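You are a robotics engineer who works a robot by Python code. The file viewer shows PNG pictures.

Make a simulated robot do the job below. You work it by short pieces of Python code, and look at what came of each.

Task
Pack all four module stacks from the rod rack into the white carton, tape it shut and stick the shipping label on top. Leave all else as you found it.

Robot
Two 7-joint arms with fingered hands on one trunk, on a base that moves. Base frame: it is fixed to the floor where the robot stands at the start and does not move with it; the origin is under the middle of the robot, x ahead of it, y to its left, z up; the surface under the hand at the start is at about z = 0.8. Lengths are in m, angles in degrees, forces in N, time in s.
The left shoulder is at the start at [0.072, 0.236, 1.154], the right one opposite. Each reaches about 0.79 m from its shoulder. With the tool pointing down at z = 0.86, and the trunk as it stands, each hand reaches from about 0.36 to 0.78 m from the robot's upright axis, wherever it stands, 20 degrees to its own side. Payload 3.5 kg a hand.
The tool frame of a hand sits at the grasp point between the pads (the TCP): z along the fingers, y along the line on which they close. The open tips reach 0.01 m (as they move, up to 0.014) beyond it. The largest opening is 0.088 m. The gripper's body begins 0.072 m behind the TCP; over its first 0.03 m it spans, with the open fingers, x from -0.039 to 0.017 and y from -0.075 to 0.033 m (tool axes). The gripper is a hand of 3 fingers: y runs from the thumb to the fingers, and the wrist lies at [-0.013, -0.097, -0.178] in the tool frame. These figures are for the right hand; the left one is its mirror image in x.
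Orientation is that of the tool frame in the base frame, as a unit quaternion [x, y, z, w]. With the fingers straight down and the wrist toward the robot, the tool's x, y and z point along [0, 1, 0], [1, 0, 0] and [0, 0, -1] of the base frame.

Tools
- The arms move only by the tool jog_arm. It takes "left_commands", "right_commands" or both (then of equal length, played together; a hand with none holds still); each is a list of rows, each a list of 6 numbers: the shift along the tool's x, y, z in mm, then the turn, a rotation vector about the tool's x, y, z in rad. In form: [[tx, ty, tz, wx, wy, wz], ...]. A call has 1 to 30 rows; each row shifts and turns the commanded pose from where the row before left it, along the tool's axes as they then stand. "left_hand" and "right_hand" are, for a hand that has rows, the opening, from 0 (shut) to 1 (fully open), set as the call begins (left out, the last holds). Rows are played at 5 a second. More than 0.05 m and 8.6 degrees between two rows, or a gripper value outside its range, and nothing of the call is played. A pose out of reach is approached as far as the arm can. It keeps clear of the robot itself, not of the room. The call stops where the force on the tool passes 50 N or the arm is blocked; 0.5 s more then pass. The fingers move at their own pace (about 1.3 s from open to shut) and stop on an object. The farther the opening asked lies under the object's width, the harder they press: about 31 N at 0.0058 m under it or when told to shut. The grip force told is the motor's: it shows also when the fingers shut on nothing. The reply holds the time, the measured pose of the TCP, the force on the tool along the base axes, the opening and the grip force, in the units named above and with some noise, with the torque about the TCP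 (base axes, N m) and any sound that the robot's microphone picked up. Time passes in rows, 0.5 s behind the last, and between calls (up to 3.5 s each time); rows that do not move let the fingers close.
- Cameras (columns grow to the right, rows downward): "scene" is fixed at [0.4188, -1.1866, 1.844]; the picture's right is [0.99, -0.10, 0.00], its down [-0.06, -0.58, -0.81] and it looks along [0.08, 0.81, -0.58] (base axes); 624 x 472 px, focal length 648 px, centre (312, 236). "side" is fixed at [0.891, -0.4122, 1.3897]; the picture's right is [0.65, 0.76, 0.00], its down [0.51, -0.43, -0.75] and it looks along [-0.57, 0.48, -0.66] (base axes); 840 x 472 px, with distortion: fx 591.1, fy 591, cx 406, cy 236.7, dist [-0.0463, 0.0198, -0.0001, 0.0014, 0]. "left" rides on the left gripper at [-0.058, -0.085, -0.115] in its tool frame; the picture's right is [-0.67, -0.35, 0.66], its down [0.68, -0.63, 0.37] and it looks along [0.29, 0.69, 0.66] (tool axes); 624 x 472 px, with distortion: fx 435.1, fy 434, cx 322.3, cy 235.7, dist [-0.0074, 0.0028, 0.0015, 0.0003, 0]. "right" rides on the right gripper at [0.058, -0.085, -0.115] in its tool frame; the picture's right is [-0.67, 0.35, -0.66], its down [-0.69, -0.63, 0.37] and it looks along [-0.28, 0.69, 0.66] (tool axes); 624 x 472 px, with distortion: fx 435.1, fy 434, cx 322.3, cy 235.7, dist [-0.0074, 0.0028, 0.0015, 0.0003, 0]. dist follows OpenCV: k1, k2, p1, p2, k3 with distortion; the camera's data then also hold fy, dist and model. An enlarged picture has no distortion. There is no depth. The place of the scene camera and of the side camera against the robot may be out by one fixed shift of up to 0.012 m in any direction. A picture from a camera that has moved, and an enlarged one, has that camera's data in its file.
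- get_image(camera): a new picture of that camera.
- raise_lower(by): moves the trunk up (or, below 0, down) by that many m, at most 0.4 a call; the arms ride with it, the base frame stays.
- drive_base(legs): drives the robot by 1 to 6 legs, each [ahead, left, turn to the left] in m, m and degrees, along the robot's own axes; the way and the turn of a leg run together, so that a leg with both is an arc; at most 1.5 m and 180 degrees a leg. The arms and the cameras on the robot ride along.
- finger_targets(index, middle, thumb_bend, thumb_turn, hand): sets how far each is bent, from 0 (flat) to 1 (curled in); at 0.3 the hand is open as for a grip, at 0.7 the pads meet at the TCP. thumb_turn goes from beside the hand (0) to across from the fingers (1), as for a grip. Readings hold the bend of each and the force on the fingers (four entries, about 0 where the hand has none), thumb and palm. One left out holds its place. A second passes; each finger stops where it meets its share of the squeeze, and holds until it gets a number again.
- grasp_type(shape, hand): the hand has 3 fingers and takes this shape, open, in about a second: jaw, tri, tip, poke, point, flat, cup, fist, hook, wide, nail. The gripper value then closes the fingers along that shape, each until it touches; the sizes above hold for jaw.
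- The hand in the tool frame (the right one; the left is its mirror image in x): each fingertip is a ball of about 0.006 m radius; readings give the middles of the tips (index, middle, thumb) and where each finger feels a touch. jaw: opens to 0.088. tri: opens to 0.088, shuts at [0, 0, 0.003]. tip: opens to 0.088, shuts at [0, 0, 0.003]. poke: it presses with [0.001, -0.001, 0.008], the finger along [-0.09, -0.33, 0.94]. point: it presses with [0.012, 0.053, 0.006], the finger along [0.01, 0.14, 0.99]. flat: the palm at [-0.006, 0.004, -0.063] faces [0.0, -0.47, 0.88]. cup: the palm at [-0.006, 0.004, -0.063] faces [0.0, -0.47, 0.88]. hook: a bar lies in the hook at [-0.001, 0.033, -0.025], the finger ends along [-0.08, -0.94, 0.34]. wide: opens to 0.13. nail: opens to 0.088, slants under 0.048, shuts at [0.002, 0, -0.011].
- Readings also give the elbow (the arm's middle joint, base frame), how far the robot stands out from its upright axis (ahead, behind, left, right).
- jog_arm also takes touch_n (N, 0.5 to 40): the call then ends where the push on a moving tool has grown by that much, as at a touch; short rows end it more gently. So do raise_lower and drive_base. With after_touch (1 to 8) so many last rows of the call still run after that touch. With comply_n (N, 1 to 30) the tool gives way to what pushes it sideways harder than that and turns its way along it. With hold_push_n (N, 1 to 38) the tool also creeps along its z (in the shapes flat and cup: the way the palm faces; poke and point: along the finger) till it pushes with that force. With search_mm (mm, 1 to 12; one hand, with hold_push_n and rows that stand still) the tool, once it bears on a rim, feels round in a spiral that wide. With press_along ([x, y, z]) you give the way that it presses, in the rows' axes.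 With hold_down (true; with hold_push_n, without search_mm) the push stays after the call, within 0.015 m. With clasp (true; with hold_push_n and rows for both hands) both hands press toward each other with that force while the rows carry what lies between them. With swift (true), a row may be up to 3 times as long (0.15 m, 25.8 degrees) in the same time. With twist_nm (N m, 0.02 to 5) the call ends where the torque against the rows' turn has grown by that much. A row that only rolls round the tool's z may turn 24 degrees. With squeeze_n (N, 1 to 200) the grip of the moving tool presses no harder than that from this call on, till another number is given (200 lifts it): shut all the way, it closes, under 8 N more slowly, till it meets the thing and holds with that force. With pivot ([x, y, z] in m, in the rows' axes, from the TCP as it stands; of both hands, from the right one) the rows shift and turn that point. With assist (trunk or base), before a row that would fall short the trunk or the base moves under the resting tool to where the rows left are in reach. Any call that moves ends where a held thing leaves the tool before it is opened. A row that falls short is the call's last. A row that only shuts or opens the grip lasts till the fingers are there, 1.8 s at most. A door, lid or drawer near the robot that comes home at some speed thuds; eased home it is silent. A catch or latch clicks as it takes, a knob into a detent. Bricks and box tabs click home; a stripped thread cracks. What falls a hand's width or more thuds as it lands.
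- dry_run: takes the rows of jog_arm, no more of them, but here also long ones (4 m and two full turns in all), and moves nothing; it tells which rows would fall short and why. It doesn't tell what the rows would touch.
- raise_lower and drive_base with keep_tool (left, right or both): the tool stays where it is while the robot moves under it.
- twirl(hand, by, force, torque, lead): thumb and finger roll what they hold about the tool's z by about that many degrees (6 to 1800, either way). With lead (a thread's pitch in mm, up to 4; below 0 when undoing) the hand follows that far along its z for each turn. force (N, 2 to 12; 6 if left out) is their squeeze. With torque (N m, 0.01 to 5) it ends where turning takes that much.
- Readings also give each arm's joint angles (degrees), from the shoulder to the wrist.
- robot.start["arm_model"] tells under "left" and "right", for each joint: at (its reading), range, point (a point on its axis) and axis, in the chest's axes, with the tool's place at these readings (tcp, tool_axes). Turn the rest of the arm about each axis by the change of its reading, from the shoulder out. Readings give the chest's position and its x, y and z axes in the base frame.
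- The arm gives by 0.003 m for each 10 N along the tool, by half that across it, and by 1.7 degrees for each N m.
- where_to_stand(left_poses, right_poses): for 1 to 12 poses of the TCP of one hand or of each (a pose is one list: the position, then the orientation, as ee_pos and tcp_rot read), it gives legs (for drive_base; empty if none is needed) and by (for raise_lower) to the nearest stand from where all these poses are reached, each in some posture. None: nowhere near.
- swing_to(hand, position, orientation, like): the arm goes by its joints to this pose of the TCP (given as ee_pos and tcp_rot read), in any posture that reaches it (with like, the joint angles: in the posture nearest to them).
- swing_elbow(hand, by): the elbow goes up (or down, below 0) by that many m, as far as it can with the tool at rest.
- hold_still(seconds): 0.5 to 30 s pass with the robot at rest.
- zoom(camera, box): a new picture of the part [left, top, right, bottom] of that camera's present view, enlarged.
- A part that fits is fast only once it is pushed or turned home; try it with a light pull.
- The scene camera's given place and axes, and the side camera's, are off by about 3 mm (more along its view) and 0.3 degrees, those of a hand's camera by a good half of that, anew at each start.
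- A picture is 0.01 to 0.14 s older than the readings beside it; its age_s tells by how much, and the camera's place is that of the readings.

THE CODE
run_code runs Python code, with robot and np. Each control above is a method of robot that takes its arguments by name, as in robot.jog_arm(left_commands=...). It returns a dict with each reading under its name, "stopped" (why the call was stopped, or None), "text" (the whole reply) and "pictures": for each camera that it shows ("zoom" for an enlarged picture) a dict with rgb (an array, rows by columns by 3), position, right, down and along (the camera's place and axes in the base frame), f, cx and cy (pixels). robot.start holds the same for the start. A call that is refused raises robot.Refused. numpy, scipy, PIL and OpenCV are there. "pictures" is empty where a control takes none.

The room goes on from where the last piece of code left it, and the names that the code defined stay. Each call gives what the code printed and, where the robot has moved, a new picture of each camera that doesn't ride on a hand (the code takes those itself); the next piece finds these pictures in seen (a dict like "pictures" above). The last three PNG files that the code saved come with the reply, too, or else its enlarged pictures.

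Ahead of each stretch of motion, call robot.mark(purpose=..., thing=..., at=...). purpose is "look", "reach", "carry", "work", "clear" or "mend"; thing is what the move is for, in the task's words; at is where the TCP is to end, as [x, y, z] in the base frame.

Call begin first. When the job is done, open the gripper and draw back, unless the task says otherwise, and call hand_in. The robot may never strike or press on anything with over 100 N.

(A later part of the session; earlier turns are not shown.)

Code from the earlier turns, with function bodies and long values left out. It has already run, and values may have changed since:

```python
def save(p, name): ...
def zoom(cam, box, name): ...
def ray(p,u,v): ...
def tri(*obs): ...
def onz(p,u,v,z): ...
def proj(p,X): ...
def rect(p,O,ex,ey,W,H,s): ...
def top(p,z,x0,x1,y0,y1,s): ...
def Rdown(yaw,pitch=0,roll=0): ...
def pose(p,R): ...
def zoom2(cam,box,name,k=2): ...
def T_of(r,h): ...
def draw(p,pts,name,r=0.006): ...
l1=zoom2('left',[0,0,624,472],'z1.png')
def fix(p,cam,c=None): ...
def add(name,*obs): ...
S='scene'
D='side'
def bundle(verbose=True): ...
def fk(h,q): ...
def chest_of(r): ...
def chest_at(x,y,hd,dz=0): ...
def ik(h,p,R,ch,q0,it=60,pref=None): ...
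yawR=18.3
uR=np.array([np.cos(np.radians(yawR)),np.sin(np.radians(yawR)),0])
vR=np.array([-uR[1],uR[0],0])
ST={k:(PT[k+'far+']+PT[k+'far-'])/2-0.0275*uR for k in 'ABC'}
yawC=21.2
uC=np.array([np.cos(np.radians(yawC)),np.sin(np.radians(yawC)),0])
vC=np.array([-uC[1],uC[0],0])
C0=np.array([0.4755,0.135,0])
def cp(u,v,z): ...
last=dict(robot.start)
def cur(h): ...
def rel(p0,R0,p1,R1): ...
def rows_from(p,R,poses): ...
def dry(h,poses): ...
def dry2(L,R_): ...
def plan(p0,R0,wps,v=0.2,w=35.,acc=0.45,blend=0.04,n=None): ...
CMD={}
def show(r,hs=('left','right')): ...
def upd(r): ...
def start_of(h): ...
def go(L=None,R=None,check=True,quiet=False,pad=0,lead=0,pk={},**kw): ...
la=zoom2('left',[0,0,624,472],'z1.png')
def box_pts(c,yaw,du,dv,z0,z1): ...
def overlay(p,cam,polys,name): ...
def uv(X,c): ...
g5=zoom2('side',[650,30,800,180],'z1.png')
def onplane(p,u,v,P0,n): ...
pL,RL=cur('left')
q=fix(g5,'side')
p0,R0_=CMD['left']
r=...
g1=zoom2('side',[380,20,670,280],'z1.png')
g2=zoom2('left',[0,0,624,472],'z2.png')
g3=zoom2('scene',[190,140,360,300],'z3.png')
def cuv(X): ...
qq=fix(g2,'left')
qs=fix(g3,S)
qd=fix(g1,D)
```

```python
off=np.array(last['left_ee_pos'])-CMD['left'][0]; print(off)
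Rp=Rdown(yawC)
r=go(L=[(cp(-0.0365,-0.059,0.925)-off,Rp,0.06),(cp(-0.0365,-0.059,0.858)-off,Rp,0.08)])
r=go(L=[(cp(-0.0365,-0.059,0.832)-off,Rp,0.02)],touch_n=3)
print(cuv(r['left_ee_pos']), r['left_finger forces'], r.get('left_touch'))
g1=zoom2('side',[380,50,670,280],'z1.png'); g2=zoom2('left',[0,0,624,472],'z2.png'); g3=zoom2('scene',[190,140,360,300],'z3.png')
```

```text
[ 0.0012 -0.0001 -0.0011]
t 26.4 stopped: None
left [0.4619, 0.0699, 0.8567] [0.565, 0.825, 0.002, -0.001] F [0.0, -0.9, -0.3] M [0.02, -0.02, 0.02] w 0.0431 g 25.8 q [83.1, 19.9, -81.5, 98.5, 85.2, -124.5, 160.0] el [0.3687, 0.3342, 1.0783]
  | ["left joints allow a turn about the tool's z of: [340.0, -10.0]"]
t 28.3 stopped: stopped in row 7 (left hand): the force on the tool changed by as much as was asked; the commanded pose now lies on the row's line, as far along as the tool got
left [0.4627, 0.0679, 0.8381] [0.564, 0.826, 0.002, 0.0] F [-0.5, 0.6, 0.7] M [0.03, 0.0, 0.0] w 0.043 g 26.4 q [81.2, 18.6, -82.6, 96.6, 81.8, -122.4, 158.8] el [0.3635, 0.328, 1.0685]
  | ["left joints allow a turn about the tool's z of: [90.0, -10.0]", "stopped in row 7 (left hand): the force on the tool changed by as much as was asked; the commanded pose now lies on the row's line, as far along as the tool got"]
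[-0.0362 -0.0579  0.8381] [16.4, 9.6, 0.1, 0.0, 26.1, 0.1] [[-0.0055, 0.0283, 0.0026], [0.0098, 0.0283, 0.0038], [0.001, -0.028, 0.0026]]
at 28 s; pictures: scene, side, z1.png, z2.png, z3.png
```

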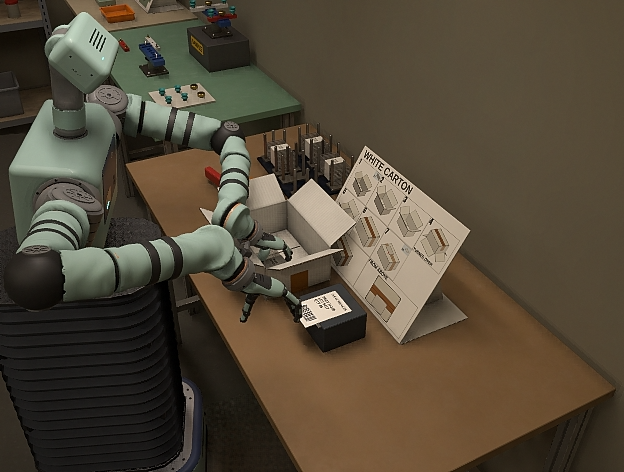

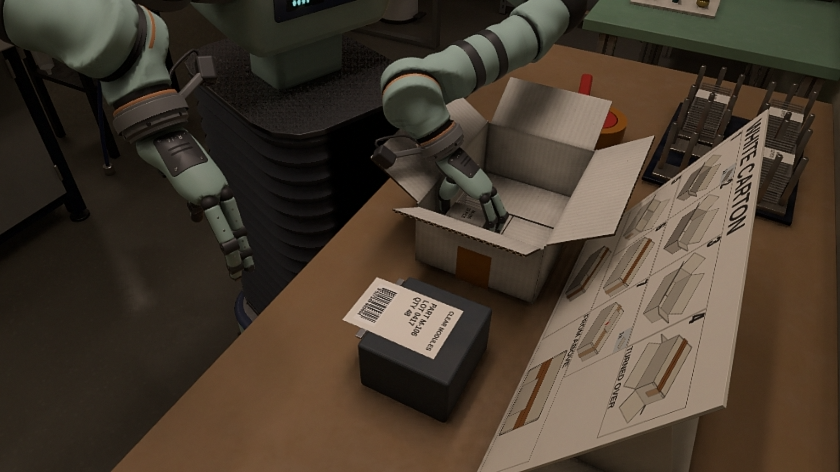

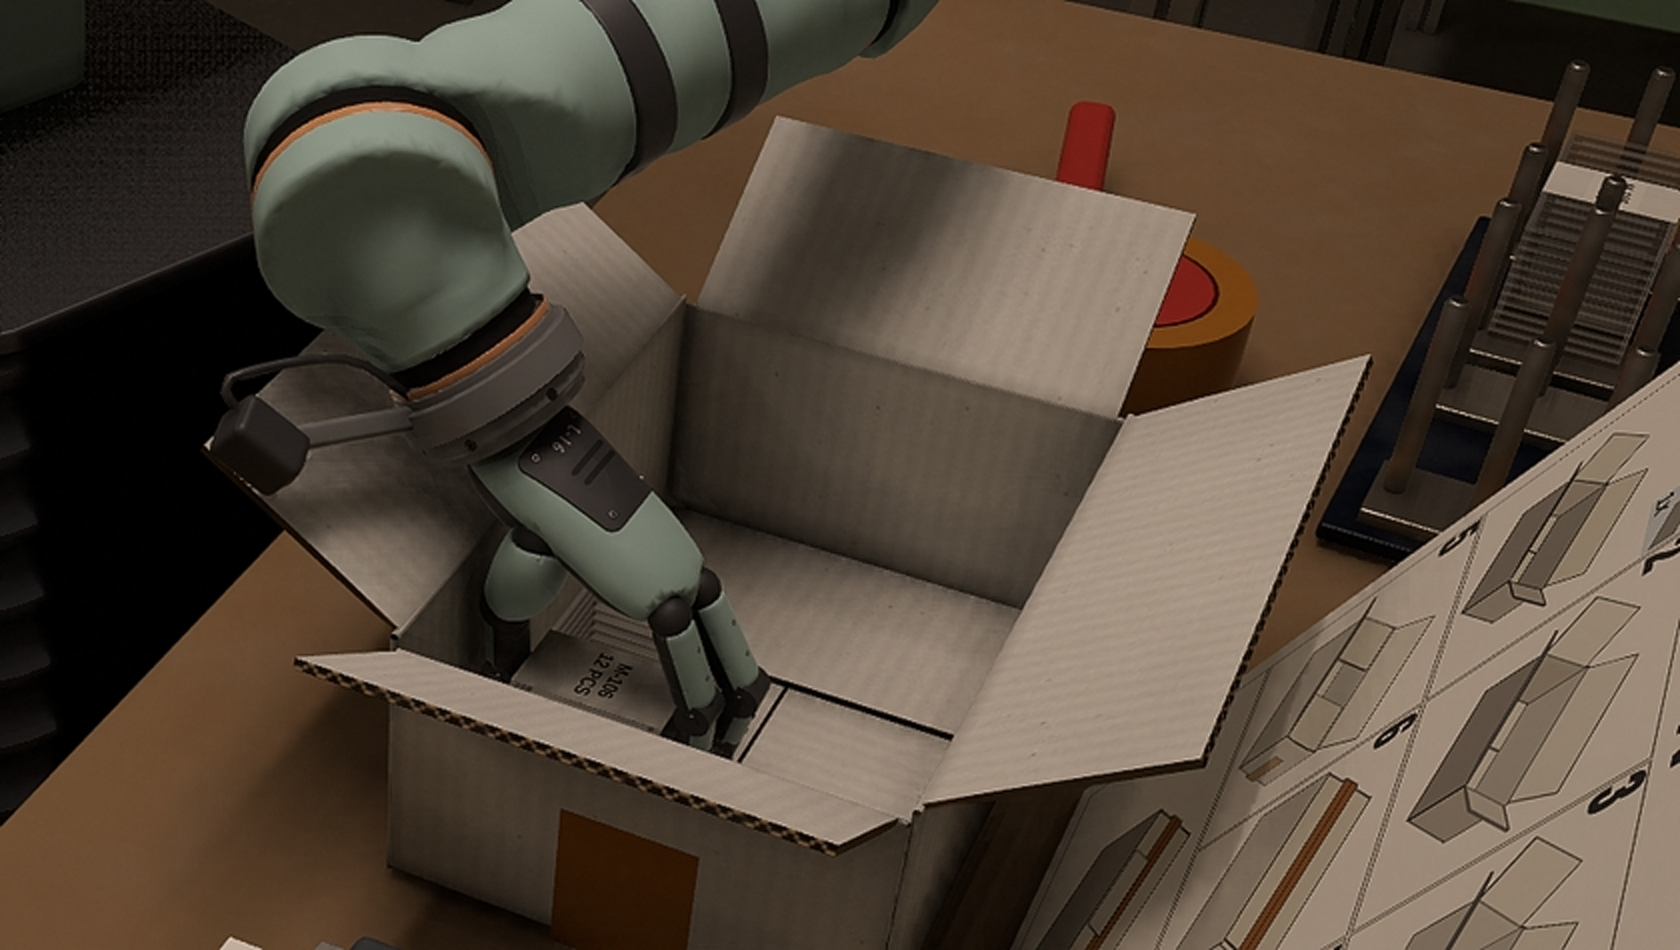

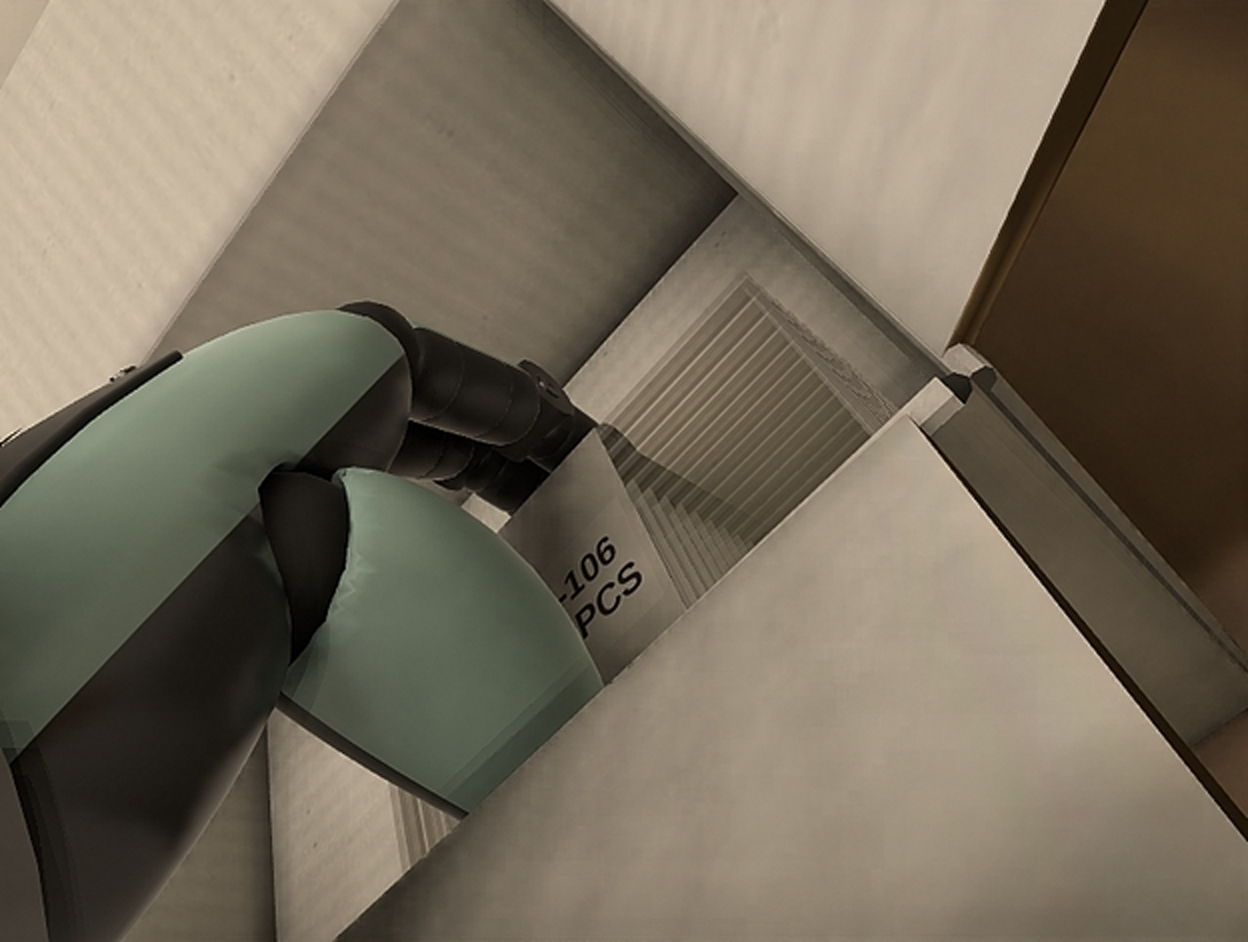

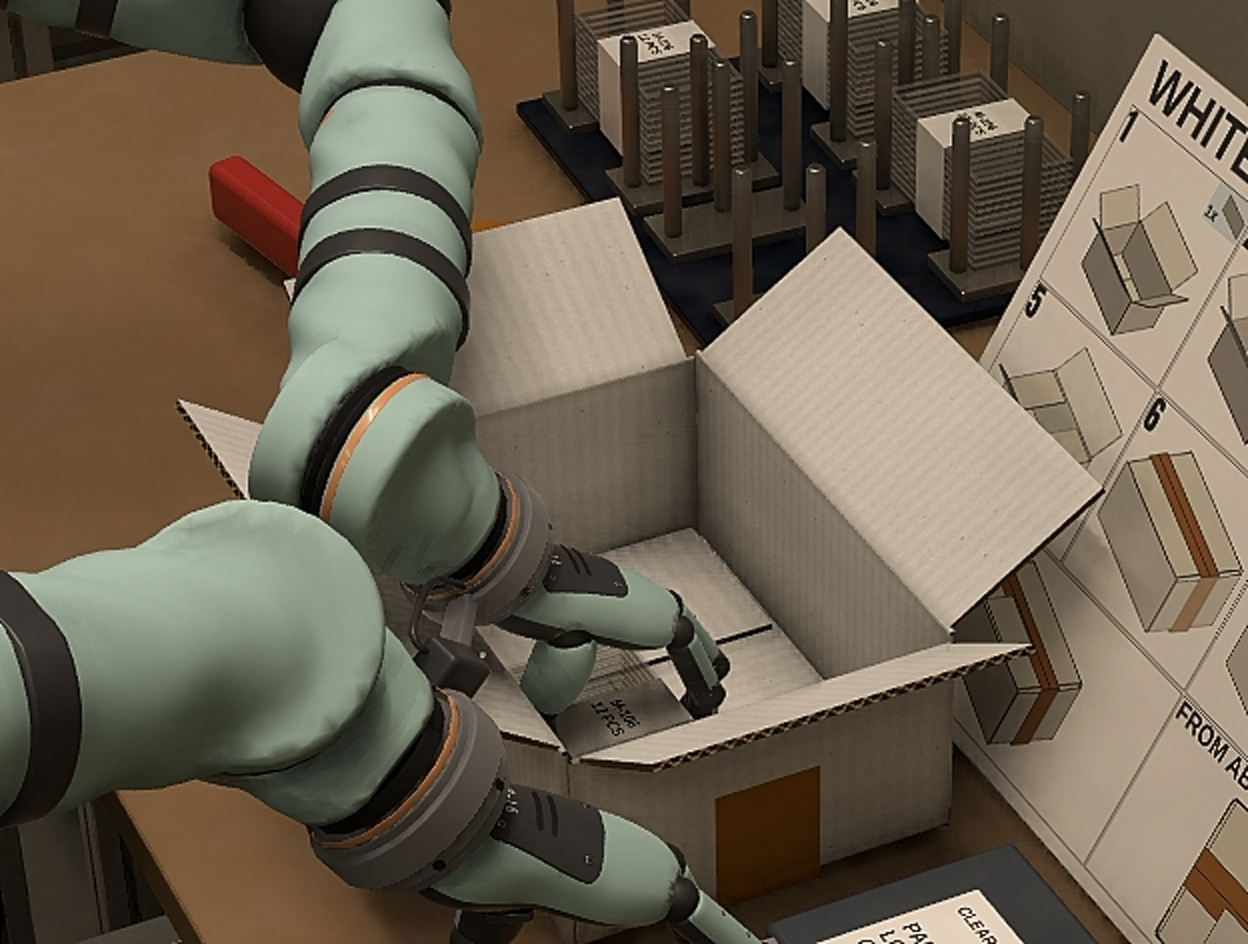

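```python
robot.mark(purpose='clear',thing='first module stack',at=list(cp(-0.033,-0.058,0.93)))
p0,R0_=cur('left'); CMD['left']=(p0,Rdown(yawC+0.1))
r=go(L=[(p0+0.002*uC,Rp)],left_hand=0.70,pad=1,check=False); print(r['left_finger forces'],r['left_fingertips'])
cA=ST['A']+0.0005*uR+0.001*vR
robot.mark(purpose='reach',thing='second module stack',at=[*cA[:2],0.85])
r=go(L=[(p0+0.002*uC+[0,0,0.05],Rp,0.1,0.01),(cp(-0.025,-0.05,0.985),Rp,0.2,0.04),(np.r_[cA[:2]-0.02*vR[:2],0.985],Rdown(yawR),0.24,0.05),(np.r_[cA[:2],0.92],Rdown(yawR),0.15)],pk=dict(v=0.24))
g1=zoom2('side',[380,50,670,280],'z1.png'); g2=zoom2('left',[0,0,624,472],'z2.png')
overlay(g2,'left',[box_pts(ST[k],yawR,0.0275,0.0157,0.8186,0.873)[:4] for k in 'ABD'],'z2.png')
```

```text
t 29.3 stopped: None
left [0.4635, 0.0674, 0.8361] [0.564, 0.826, 0.002, 0.0] F [-0.5, -0.6, -0.5] M [0.0, 0.01, -0.02] w 0.0652 g 0.1 q [81.1, 18.8, -82.5, 96.5, 81.4, -122.1, 158.4] el [0.3626, 0.3284, 1.0688]
  | ["left joints allow a turn about the tool's z of: [90.0, -10.0]"]
[0.0, 0.0, 0.0, 0.1, 0.1, 0.0] [[-0.0051, 0.0375, 0.004], [0.0101, 0.0373, 0.0043], [-0.0001, -0.0385, 0.003]]
t 34.6 stopped: None
left [0.5165, 0.634, 0.9217] [0.587, 0.81, 0.002, 0.0] F [-0.1, 0.3, 0.7] M [0.01, 0.0, 0.01] w 0.0632 g 0.1 q [39.4, 94.5, -44.3, 91.6, 85.5, -51.1, 53.3] el [0.1388, 0.6317, 1.1726]
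  | ["left joints allow a turn about the tool's z of: [90.0, -90.0]"]
at 35 s; pictures: scene, side, z1.png, z2.png
```

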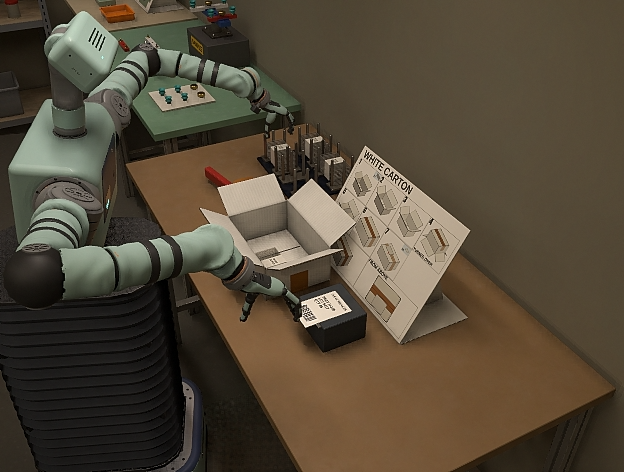

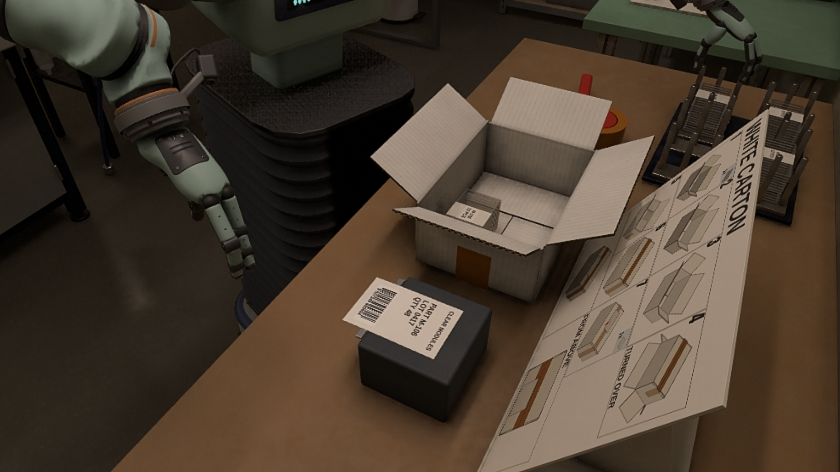

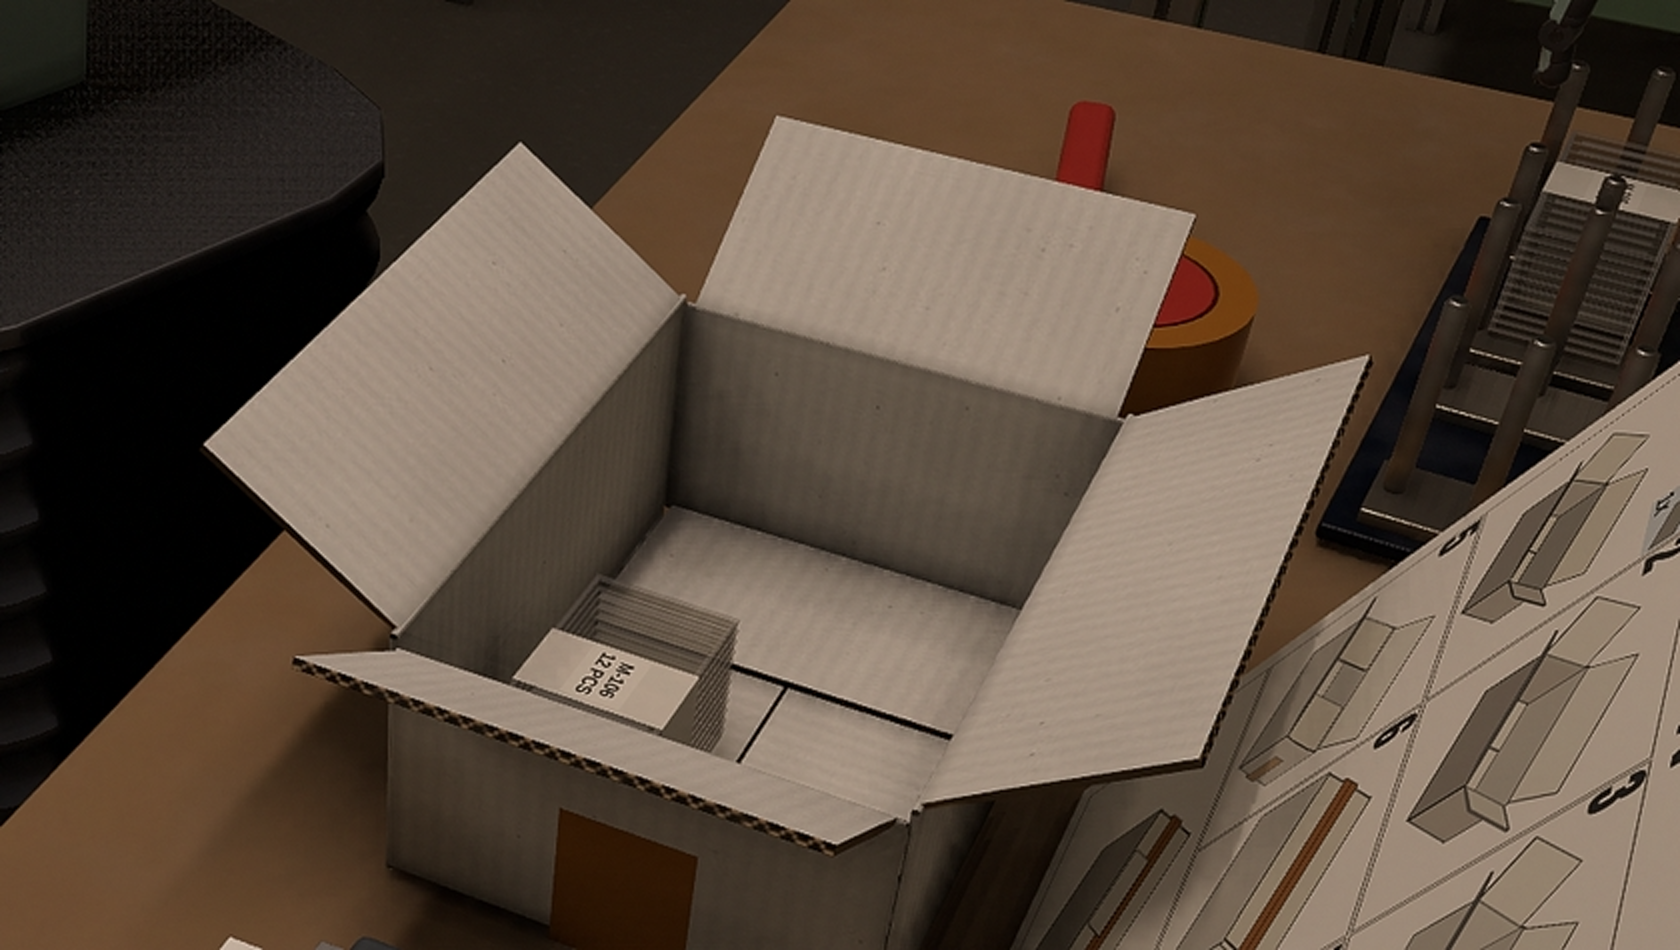

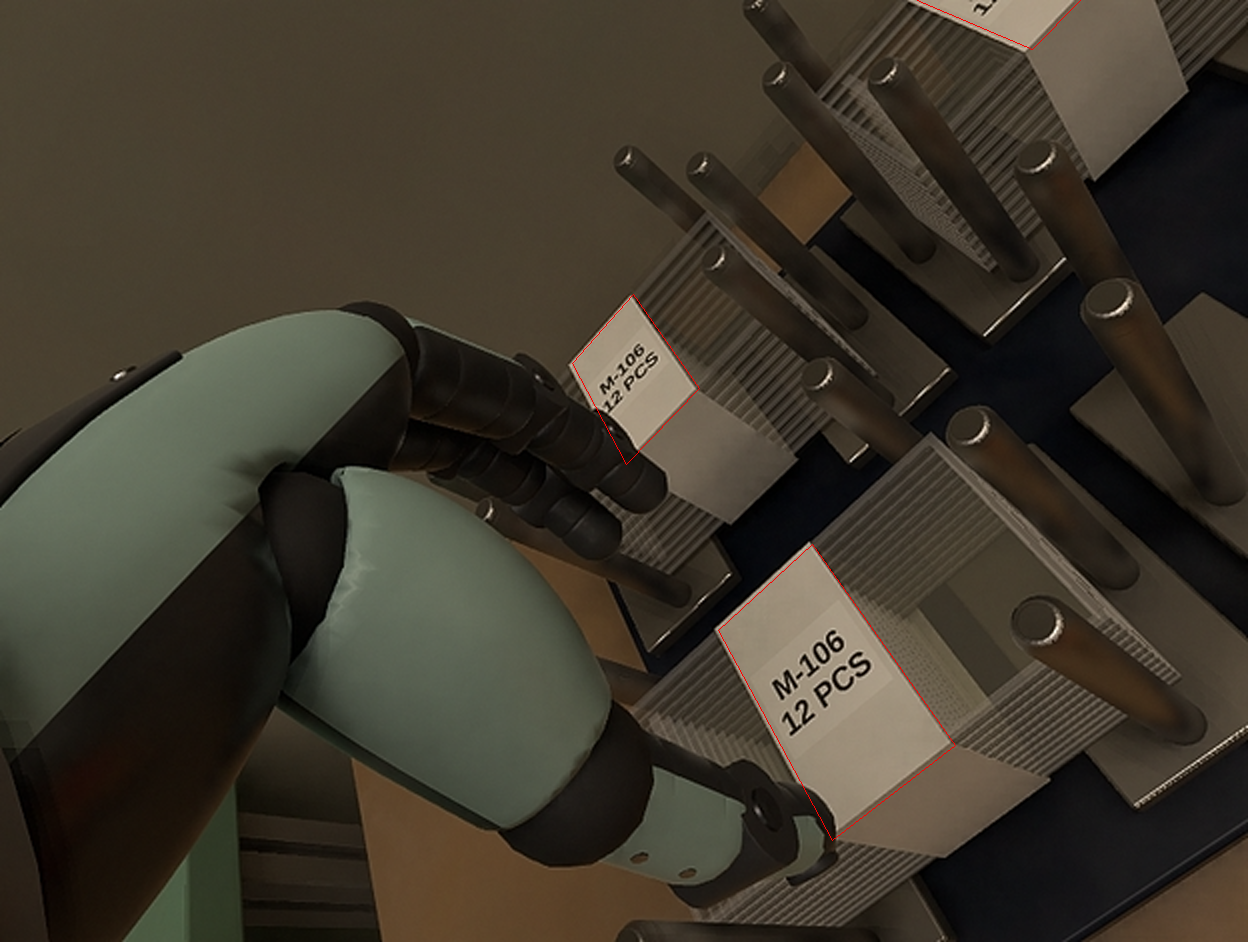

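```python
def settle(h,k=1.0):
    CMD[h]=(cur(h)[0]*k+CMD[h][0]*(1-k),CMD[h][1])
def pick(c,name,dest,z=0.850):
    settle('left',0.5)
    r=go(L=[(np.r_[c[:2],z],Rdown(yawR),0.09)],left_hand=0.80,quiet=True)
    print('at',uv(np.array(r['left_ee_pos']),c), r['left_force'],r['stopped'])
    r=go(L=[],left_hand=0.0,squeeze_n=26,check=False,quiet=True)
    print('grip',r['left_gripper_width'],r['left_force'],r['left_fingertips'],r['left_finger forces'])
    robot.mark(purpose='carry',thing=name+' into the white carton',at=list(map(float,dest)))
    p0,R0_=CMD['left']
    r=go(L=[(p0+[0,0,0.01],R0_,0.015),(p0+[0,0,0.095],R0_,0.04)],touch_n=7)
    print(r['left_fingertips'],r['left_finger forces'])
    return r
r=pick(cA,'second module stack',cp(-0.037,0.058,0.838))
if not r['stopped']:
    p0,R0_=CMD['left']
    r=go(L=[(p0+[0,-0.03,0.055],R0_,0.2,0.03),(cp(-0.028,0.065,1.005),Rp,0.22,0.04),(cp(-0.036,0.057,0.945),Rp,0.12)])
g1=zoom2('side',[380,20,670,280],'z1.png'); g2=zoom2('left',[0,0,624,472],'z2.png'); g3=zoom2('scene',[190,140,360,300],'z3.png')
```

```text
at [-0.0007 -0.0002  0.8514] [0.4, -0.1, 0.3] None
grip 0.0448 [0.2, -1.0, 0.4] [[-0.005, 0.0306, 0.0035], [0.0094, 0.0317, 0.0025], [0.0, -0.0304, 0.0027]] [16.3, 9.3, 0.1, 0.0, 25.2, 0.1]
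t 42.2 stopped: None
left [0.5182, 0.6334, 0.9452] [0.587, 0.81, 0.002, -0.001] F [0.1, -0.3, -1.1] M [0.02, 0.03, -0.01] w 0.0434 g 25.9 q [40.6, 96.1, -42.6, 92.2, 88.9, -54.1, 52.6] el [0.1348, 0.6304, 1.1793]
  | ["left joints allow a turn about the tool's z of: [90.0, -90.0]"]
[[-0.0036, 0.0309, 0.0029], [0.0094, 0.0317, 0.0025], [0.0, -0.0304, 0.0027]] [16.1, 9.2, 0.0, 0.0, 25.3, 0.0]
t 46.5 stopped: None
left [0.4221, 0.1752, 0.9425] [0.565, 0.825, 0.003, -0.001] F [0.0, 0.5, -0.5] M [-0.01, 0.01, -0.02] w 0.0431 g 26.7 q [92.0, 43.9, -80.8, 127.7, 101.7, -129.3, 169.3] el [0.361, 0.4347, 1.1666]
  | ["left joints allow a turn about the tool's z of: [190.0, 0.0]"]
at 46 s; pictures: scene, side, z1.png, z2.png, z3.png
```

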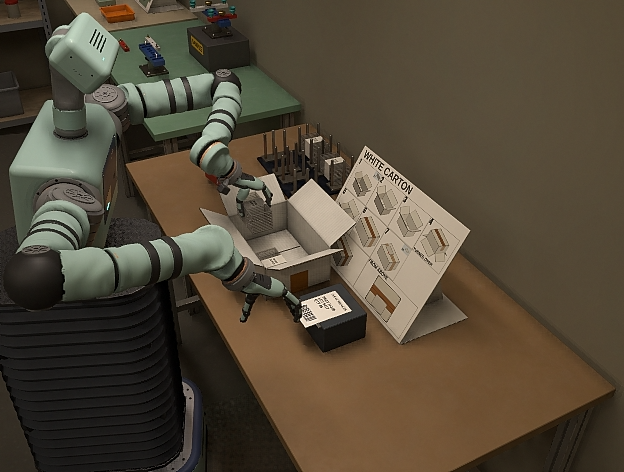

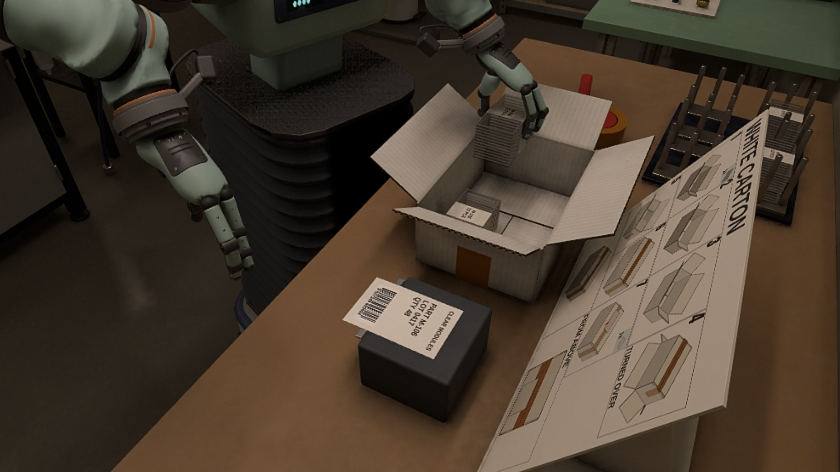

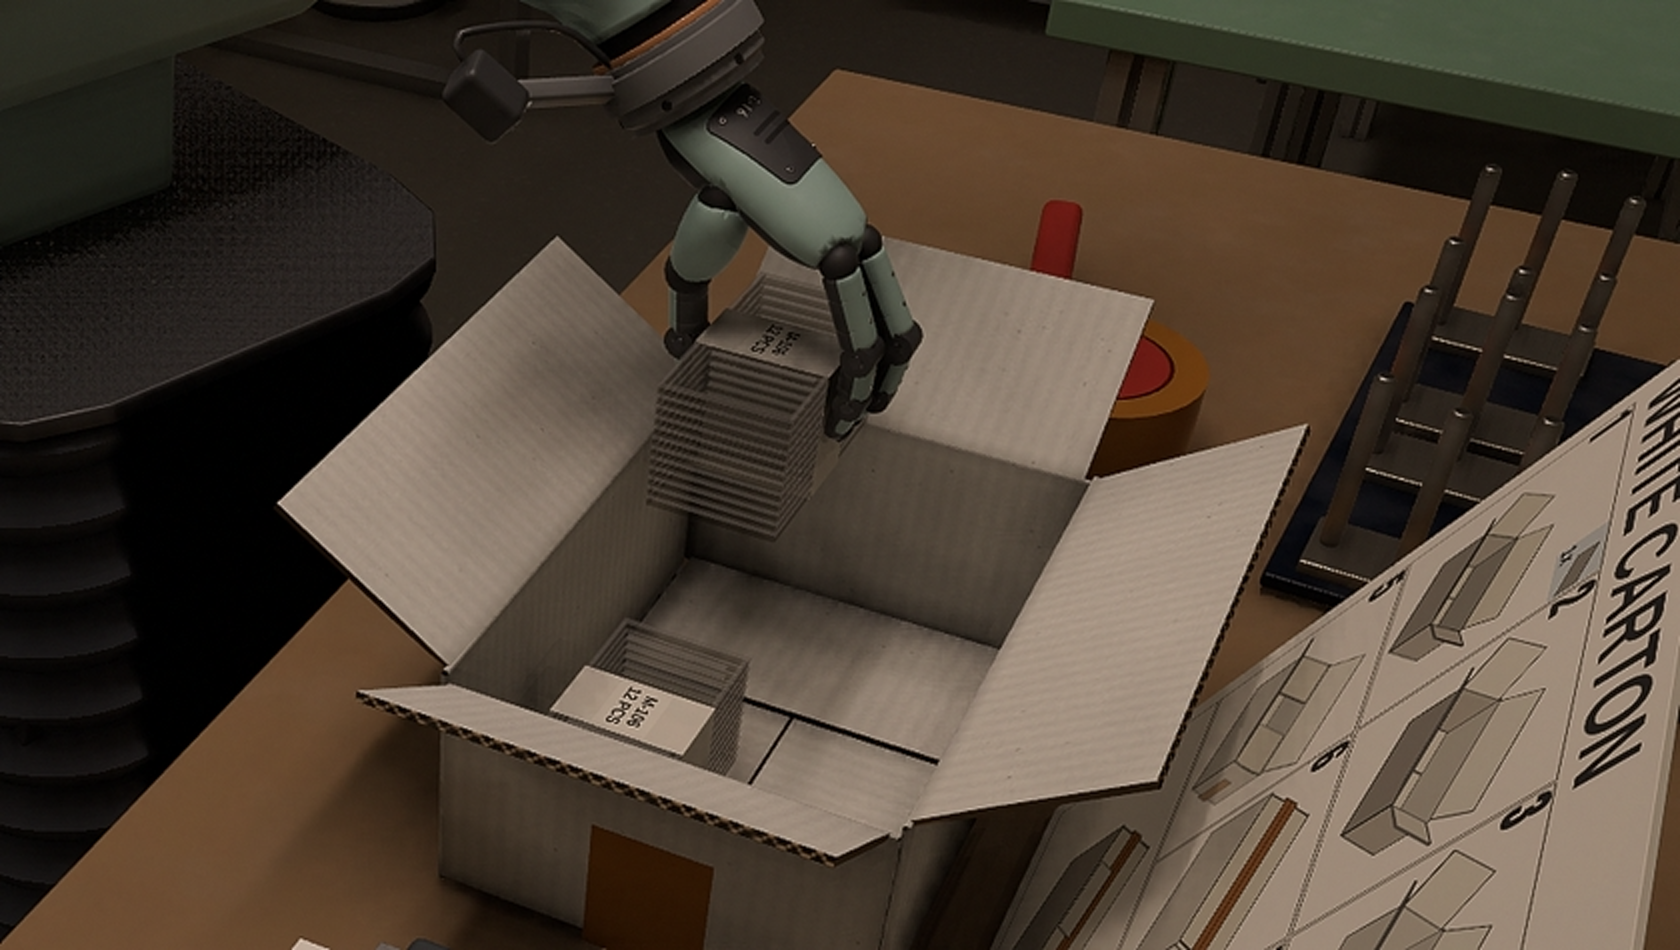

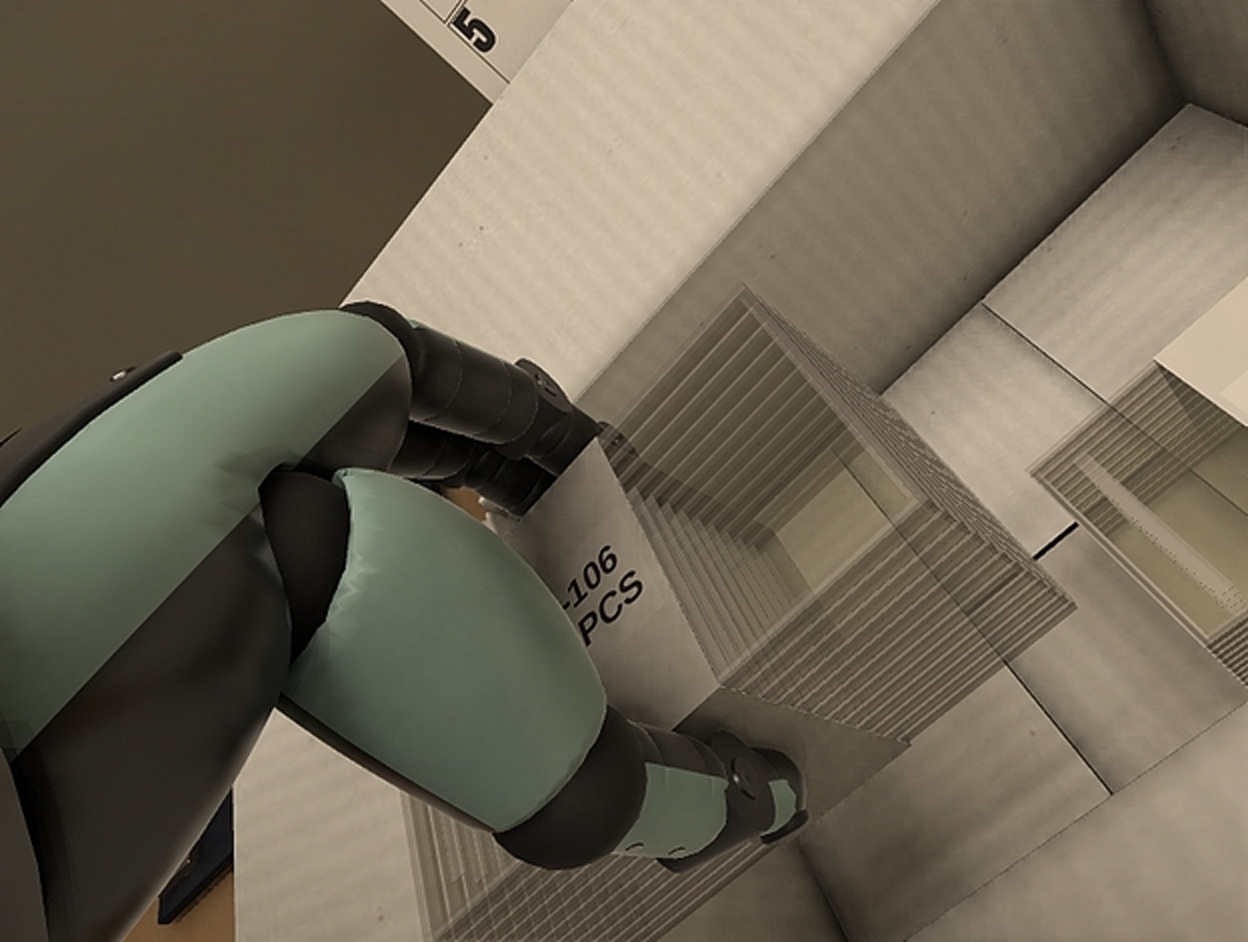

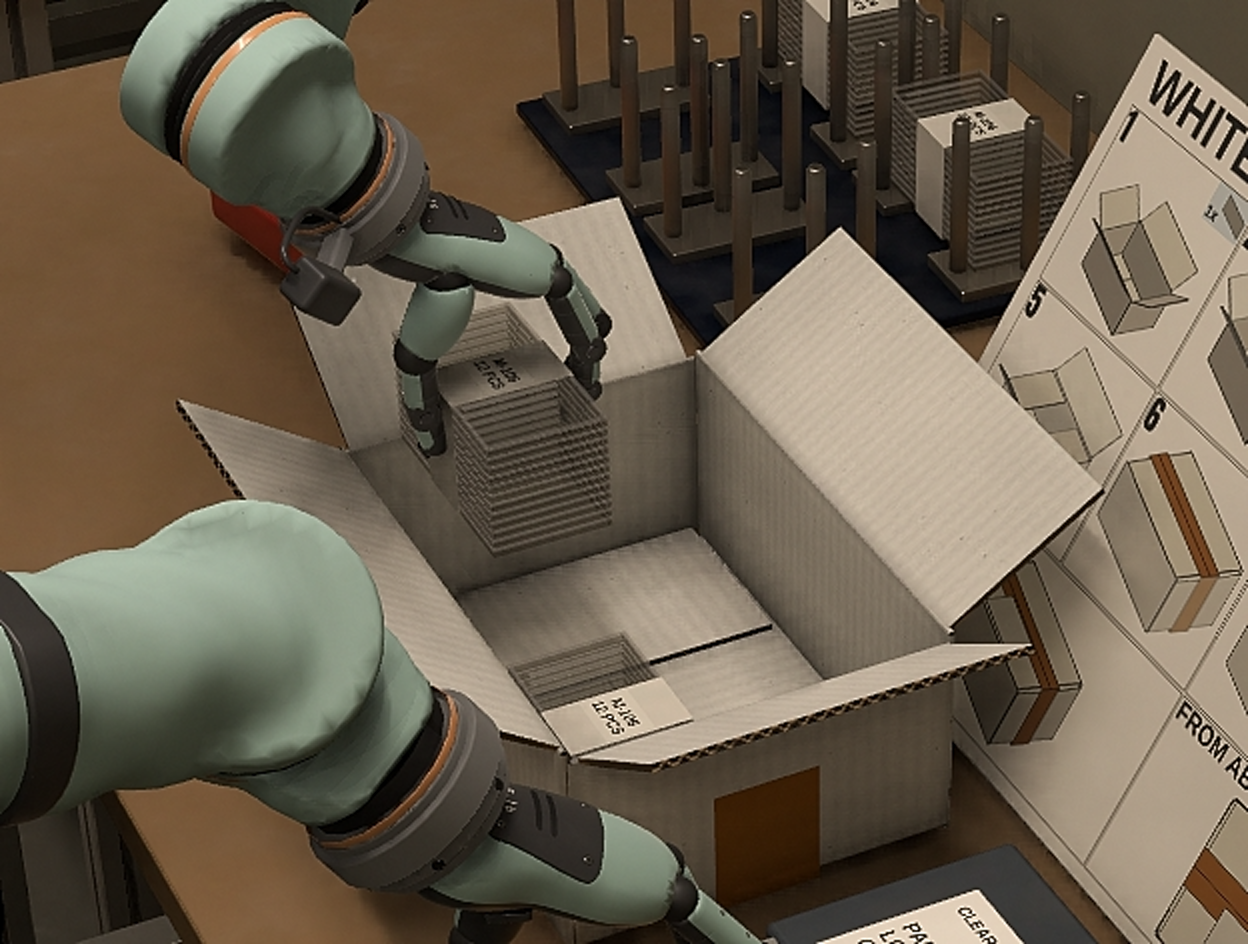

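```python
qq=fix(g2,'left'); qs=fix(g3,S); qd=fix(g1,D)
print('tcp',cuv(last['left_ee_pos']))
print('s1 band far+',cuv(tri((qs,660,678),(qd,715,708),(qq,1154,360))[0]),'s1 corner far+',cuv(tri((qs,626,633),(qd,749,659),(qq,1028,471))[0]),'s1 band far-',cuv(tri((qs,692,719),(qd,684,755))[0]))
for n,a,b in [('bot near',(492,557),(646,502)),('bot far',(612,524),(775,540))]:
    print(n,cuv(tri((qs,*a),(qd,*b))[0]))
print('near rim',cuv(onz(qq,1113,795,0.905)))
def lower(u,v,zt=0.839):
    settle('left',0.7)
    r=go(L=[(cp(u,v,0.925),Rp,0.06),(cp(u,v,zt+0.014),Rp,0.08)],quiet=True); print(cuv(r['left_ee_pos']),r['left_force'],r['stopped'])
    r=go(L=[(cp(u,v,zt-0.006),Rp,0.02)],touch_n=3,quiet=True); print(cuv(r['left_ee_pos']),r['left_force'],r['stopped'])
    return r
```

```text
tcp [-0.0352  0.0568  0.9425]
s1 band far+ [-0.0098 -0.0416  0.862 ] s1 corner far+ [-0.0095 -0.0057  0.8613] s1 band far- [-0.0096 -0.072   0.8612]
bot near [-0.0633  0.0057  0.9117]
bot far [-0.0091  0.0044  0.9122]
near rim [-0.0861  0.0206  0.905 ]
at 46 s; pictures: none, as the robot has not moved
```

```python
r=lower(-0.038,0.0585,0.8395)
if r['stopped'] and r['left_ee_pos'][2]<0.843:
    robot.mark(purpose='clear',thing='second module stack',at=list(cp(-0.035,0.058,0.93)))
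    p0,R0_=cur('left'); CMD['left']=(p0,Rdown(yawC))
    r=go(L=[(p0+0.0025*uC+[0,0,0.001],Rp)],left_hand=0.68,pad=1,check=False,quiet=True); print(cuv(r['left_ee_pos']),r['left_finger forces'],r['left_force'])
    cD=ST['D']+0.0005*uR+0.001*vR
    robot.mark(purpose='reach',thing='third module stack',at=[*cD[:2],0.85])
    r=go(L=[(p0+0.003*uC+[0,0,0.05],Rp,0.1,0.01),(cp(-0.02,0.06,0.985),Rp,0.2,0.04),(np.r_[cD[:2]-0.02*vR[:2]-0.02*uR[:2],0.985],Rdown(yawR),0.24,0.05),(np.r_[cD[:2],0.92],Rdown(yawR),0.15)],pk=dict(v=0.24))
g1=zoom2('side',[380,50,670,280],'z1.png'); g2=zoom2('left',[0,0,624,472],'z2.png'); g3=zoom2('scene',[190,140,360,300],'z3.png')
overlay(g2,'left',[box_pts(ST[k],yawR,0.0275,0.0157,0.8186,0.873)[:4] for k in 'BD'],'z2.png')
```

```text
[-0.0374  0.057   0.8534] [0.4, -0.1, -1.4] None
[-0.0365  0.0588  0.8398] [-0.1, 0.5, -0.7] stopped in row 6 (left hand): the force on the tool changed by as much as was asked; the commanded pose now lies on the row's line, as far along as the tool got
[-0.0341  0.0583  0.8407] [0.1, 0.0, 0.0, 0.0, 0.0, 0.0] [-0.5, 0.0, 0.6]
t 55.7 stopped: None
left [0.6759, 0.5305, 0.9221] [0.586, 0.81, 0.003, 0.0] F [-0.1, -0.1, 0.7] M [-0.04, 0.02, 0.01] w 0.0601 g 0.1 q [67.2, 60.3, -51.0, 60.1, 77.3, -68.2, 54.5] el [0.2934, 0.5384, 1.1088]
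  | ["left joints allow a turn about the tool's z of: [50.0, -60.0]"]
at 56 s; pictures: scene, side, z1.png, z3.png, z2.png
```

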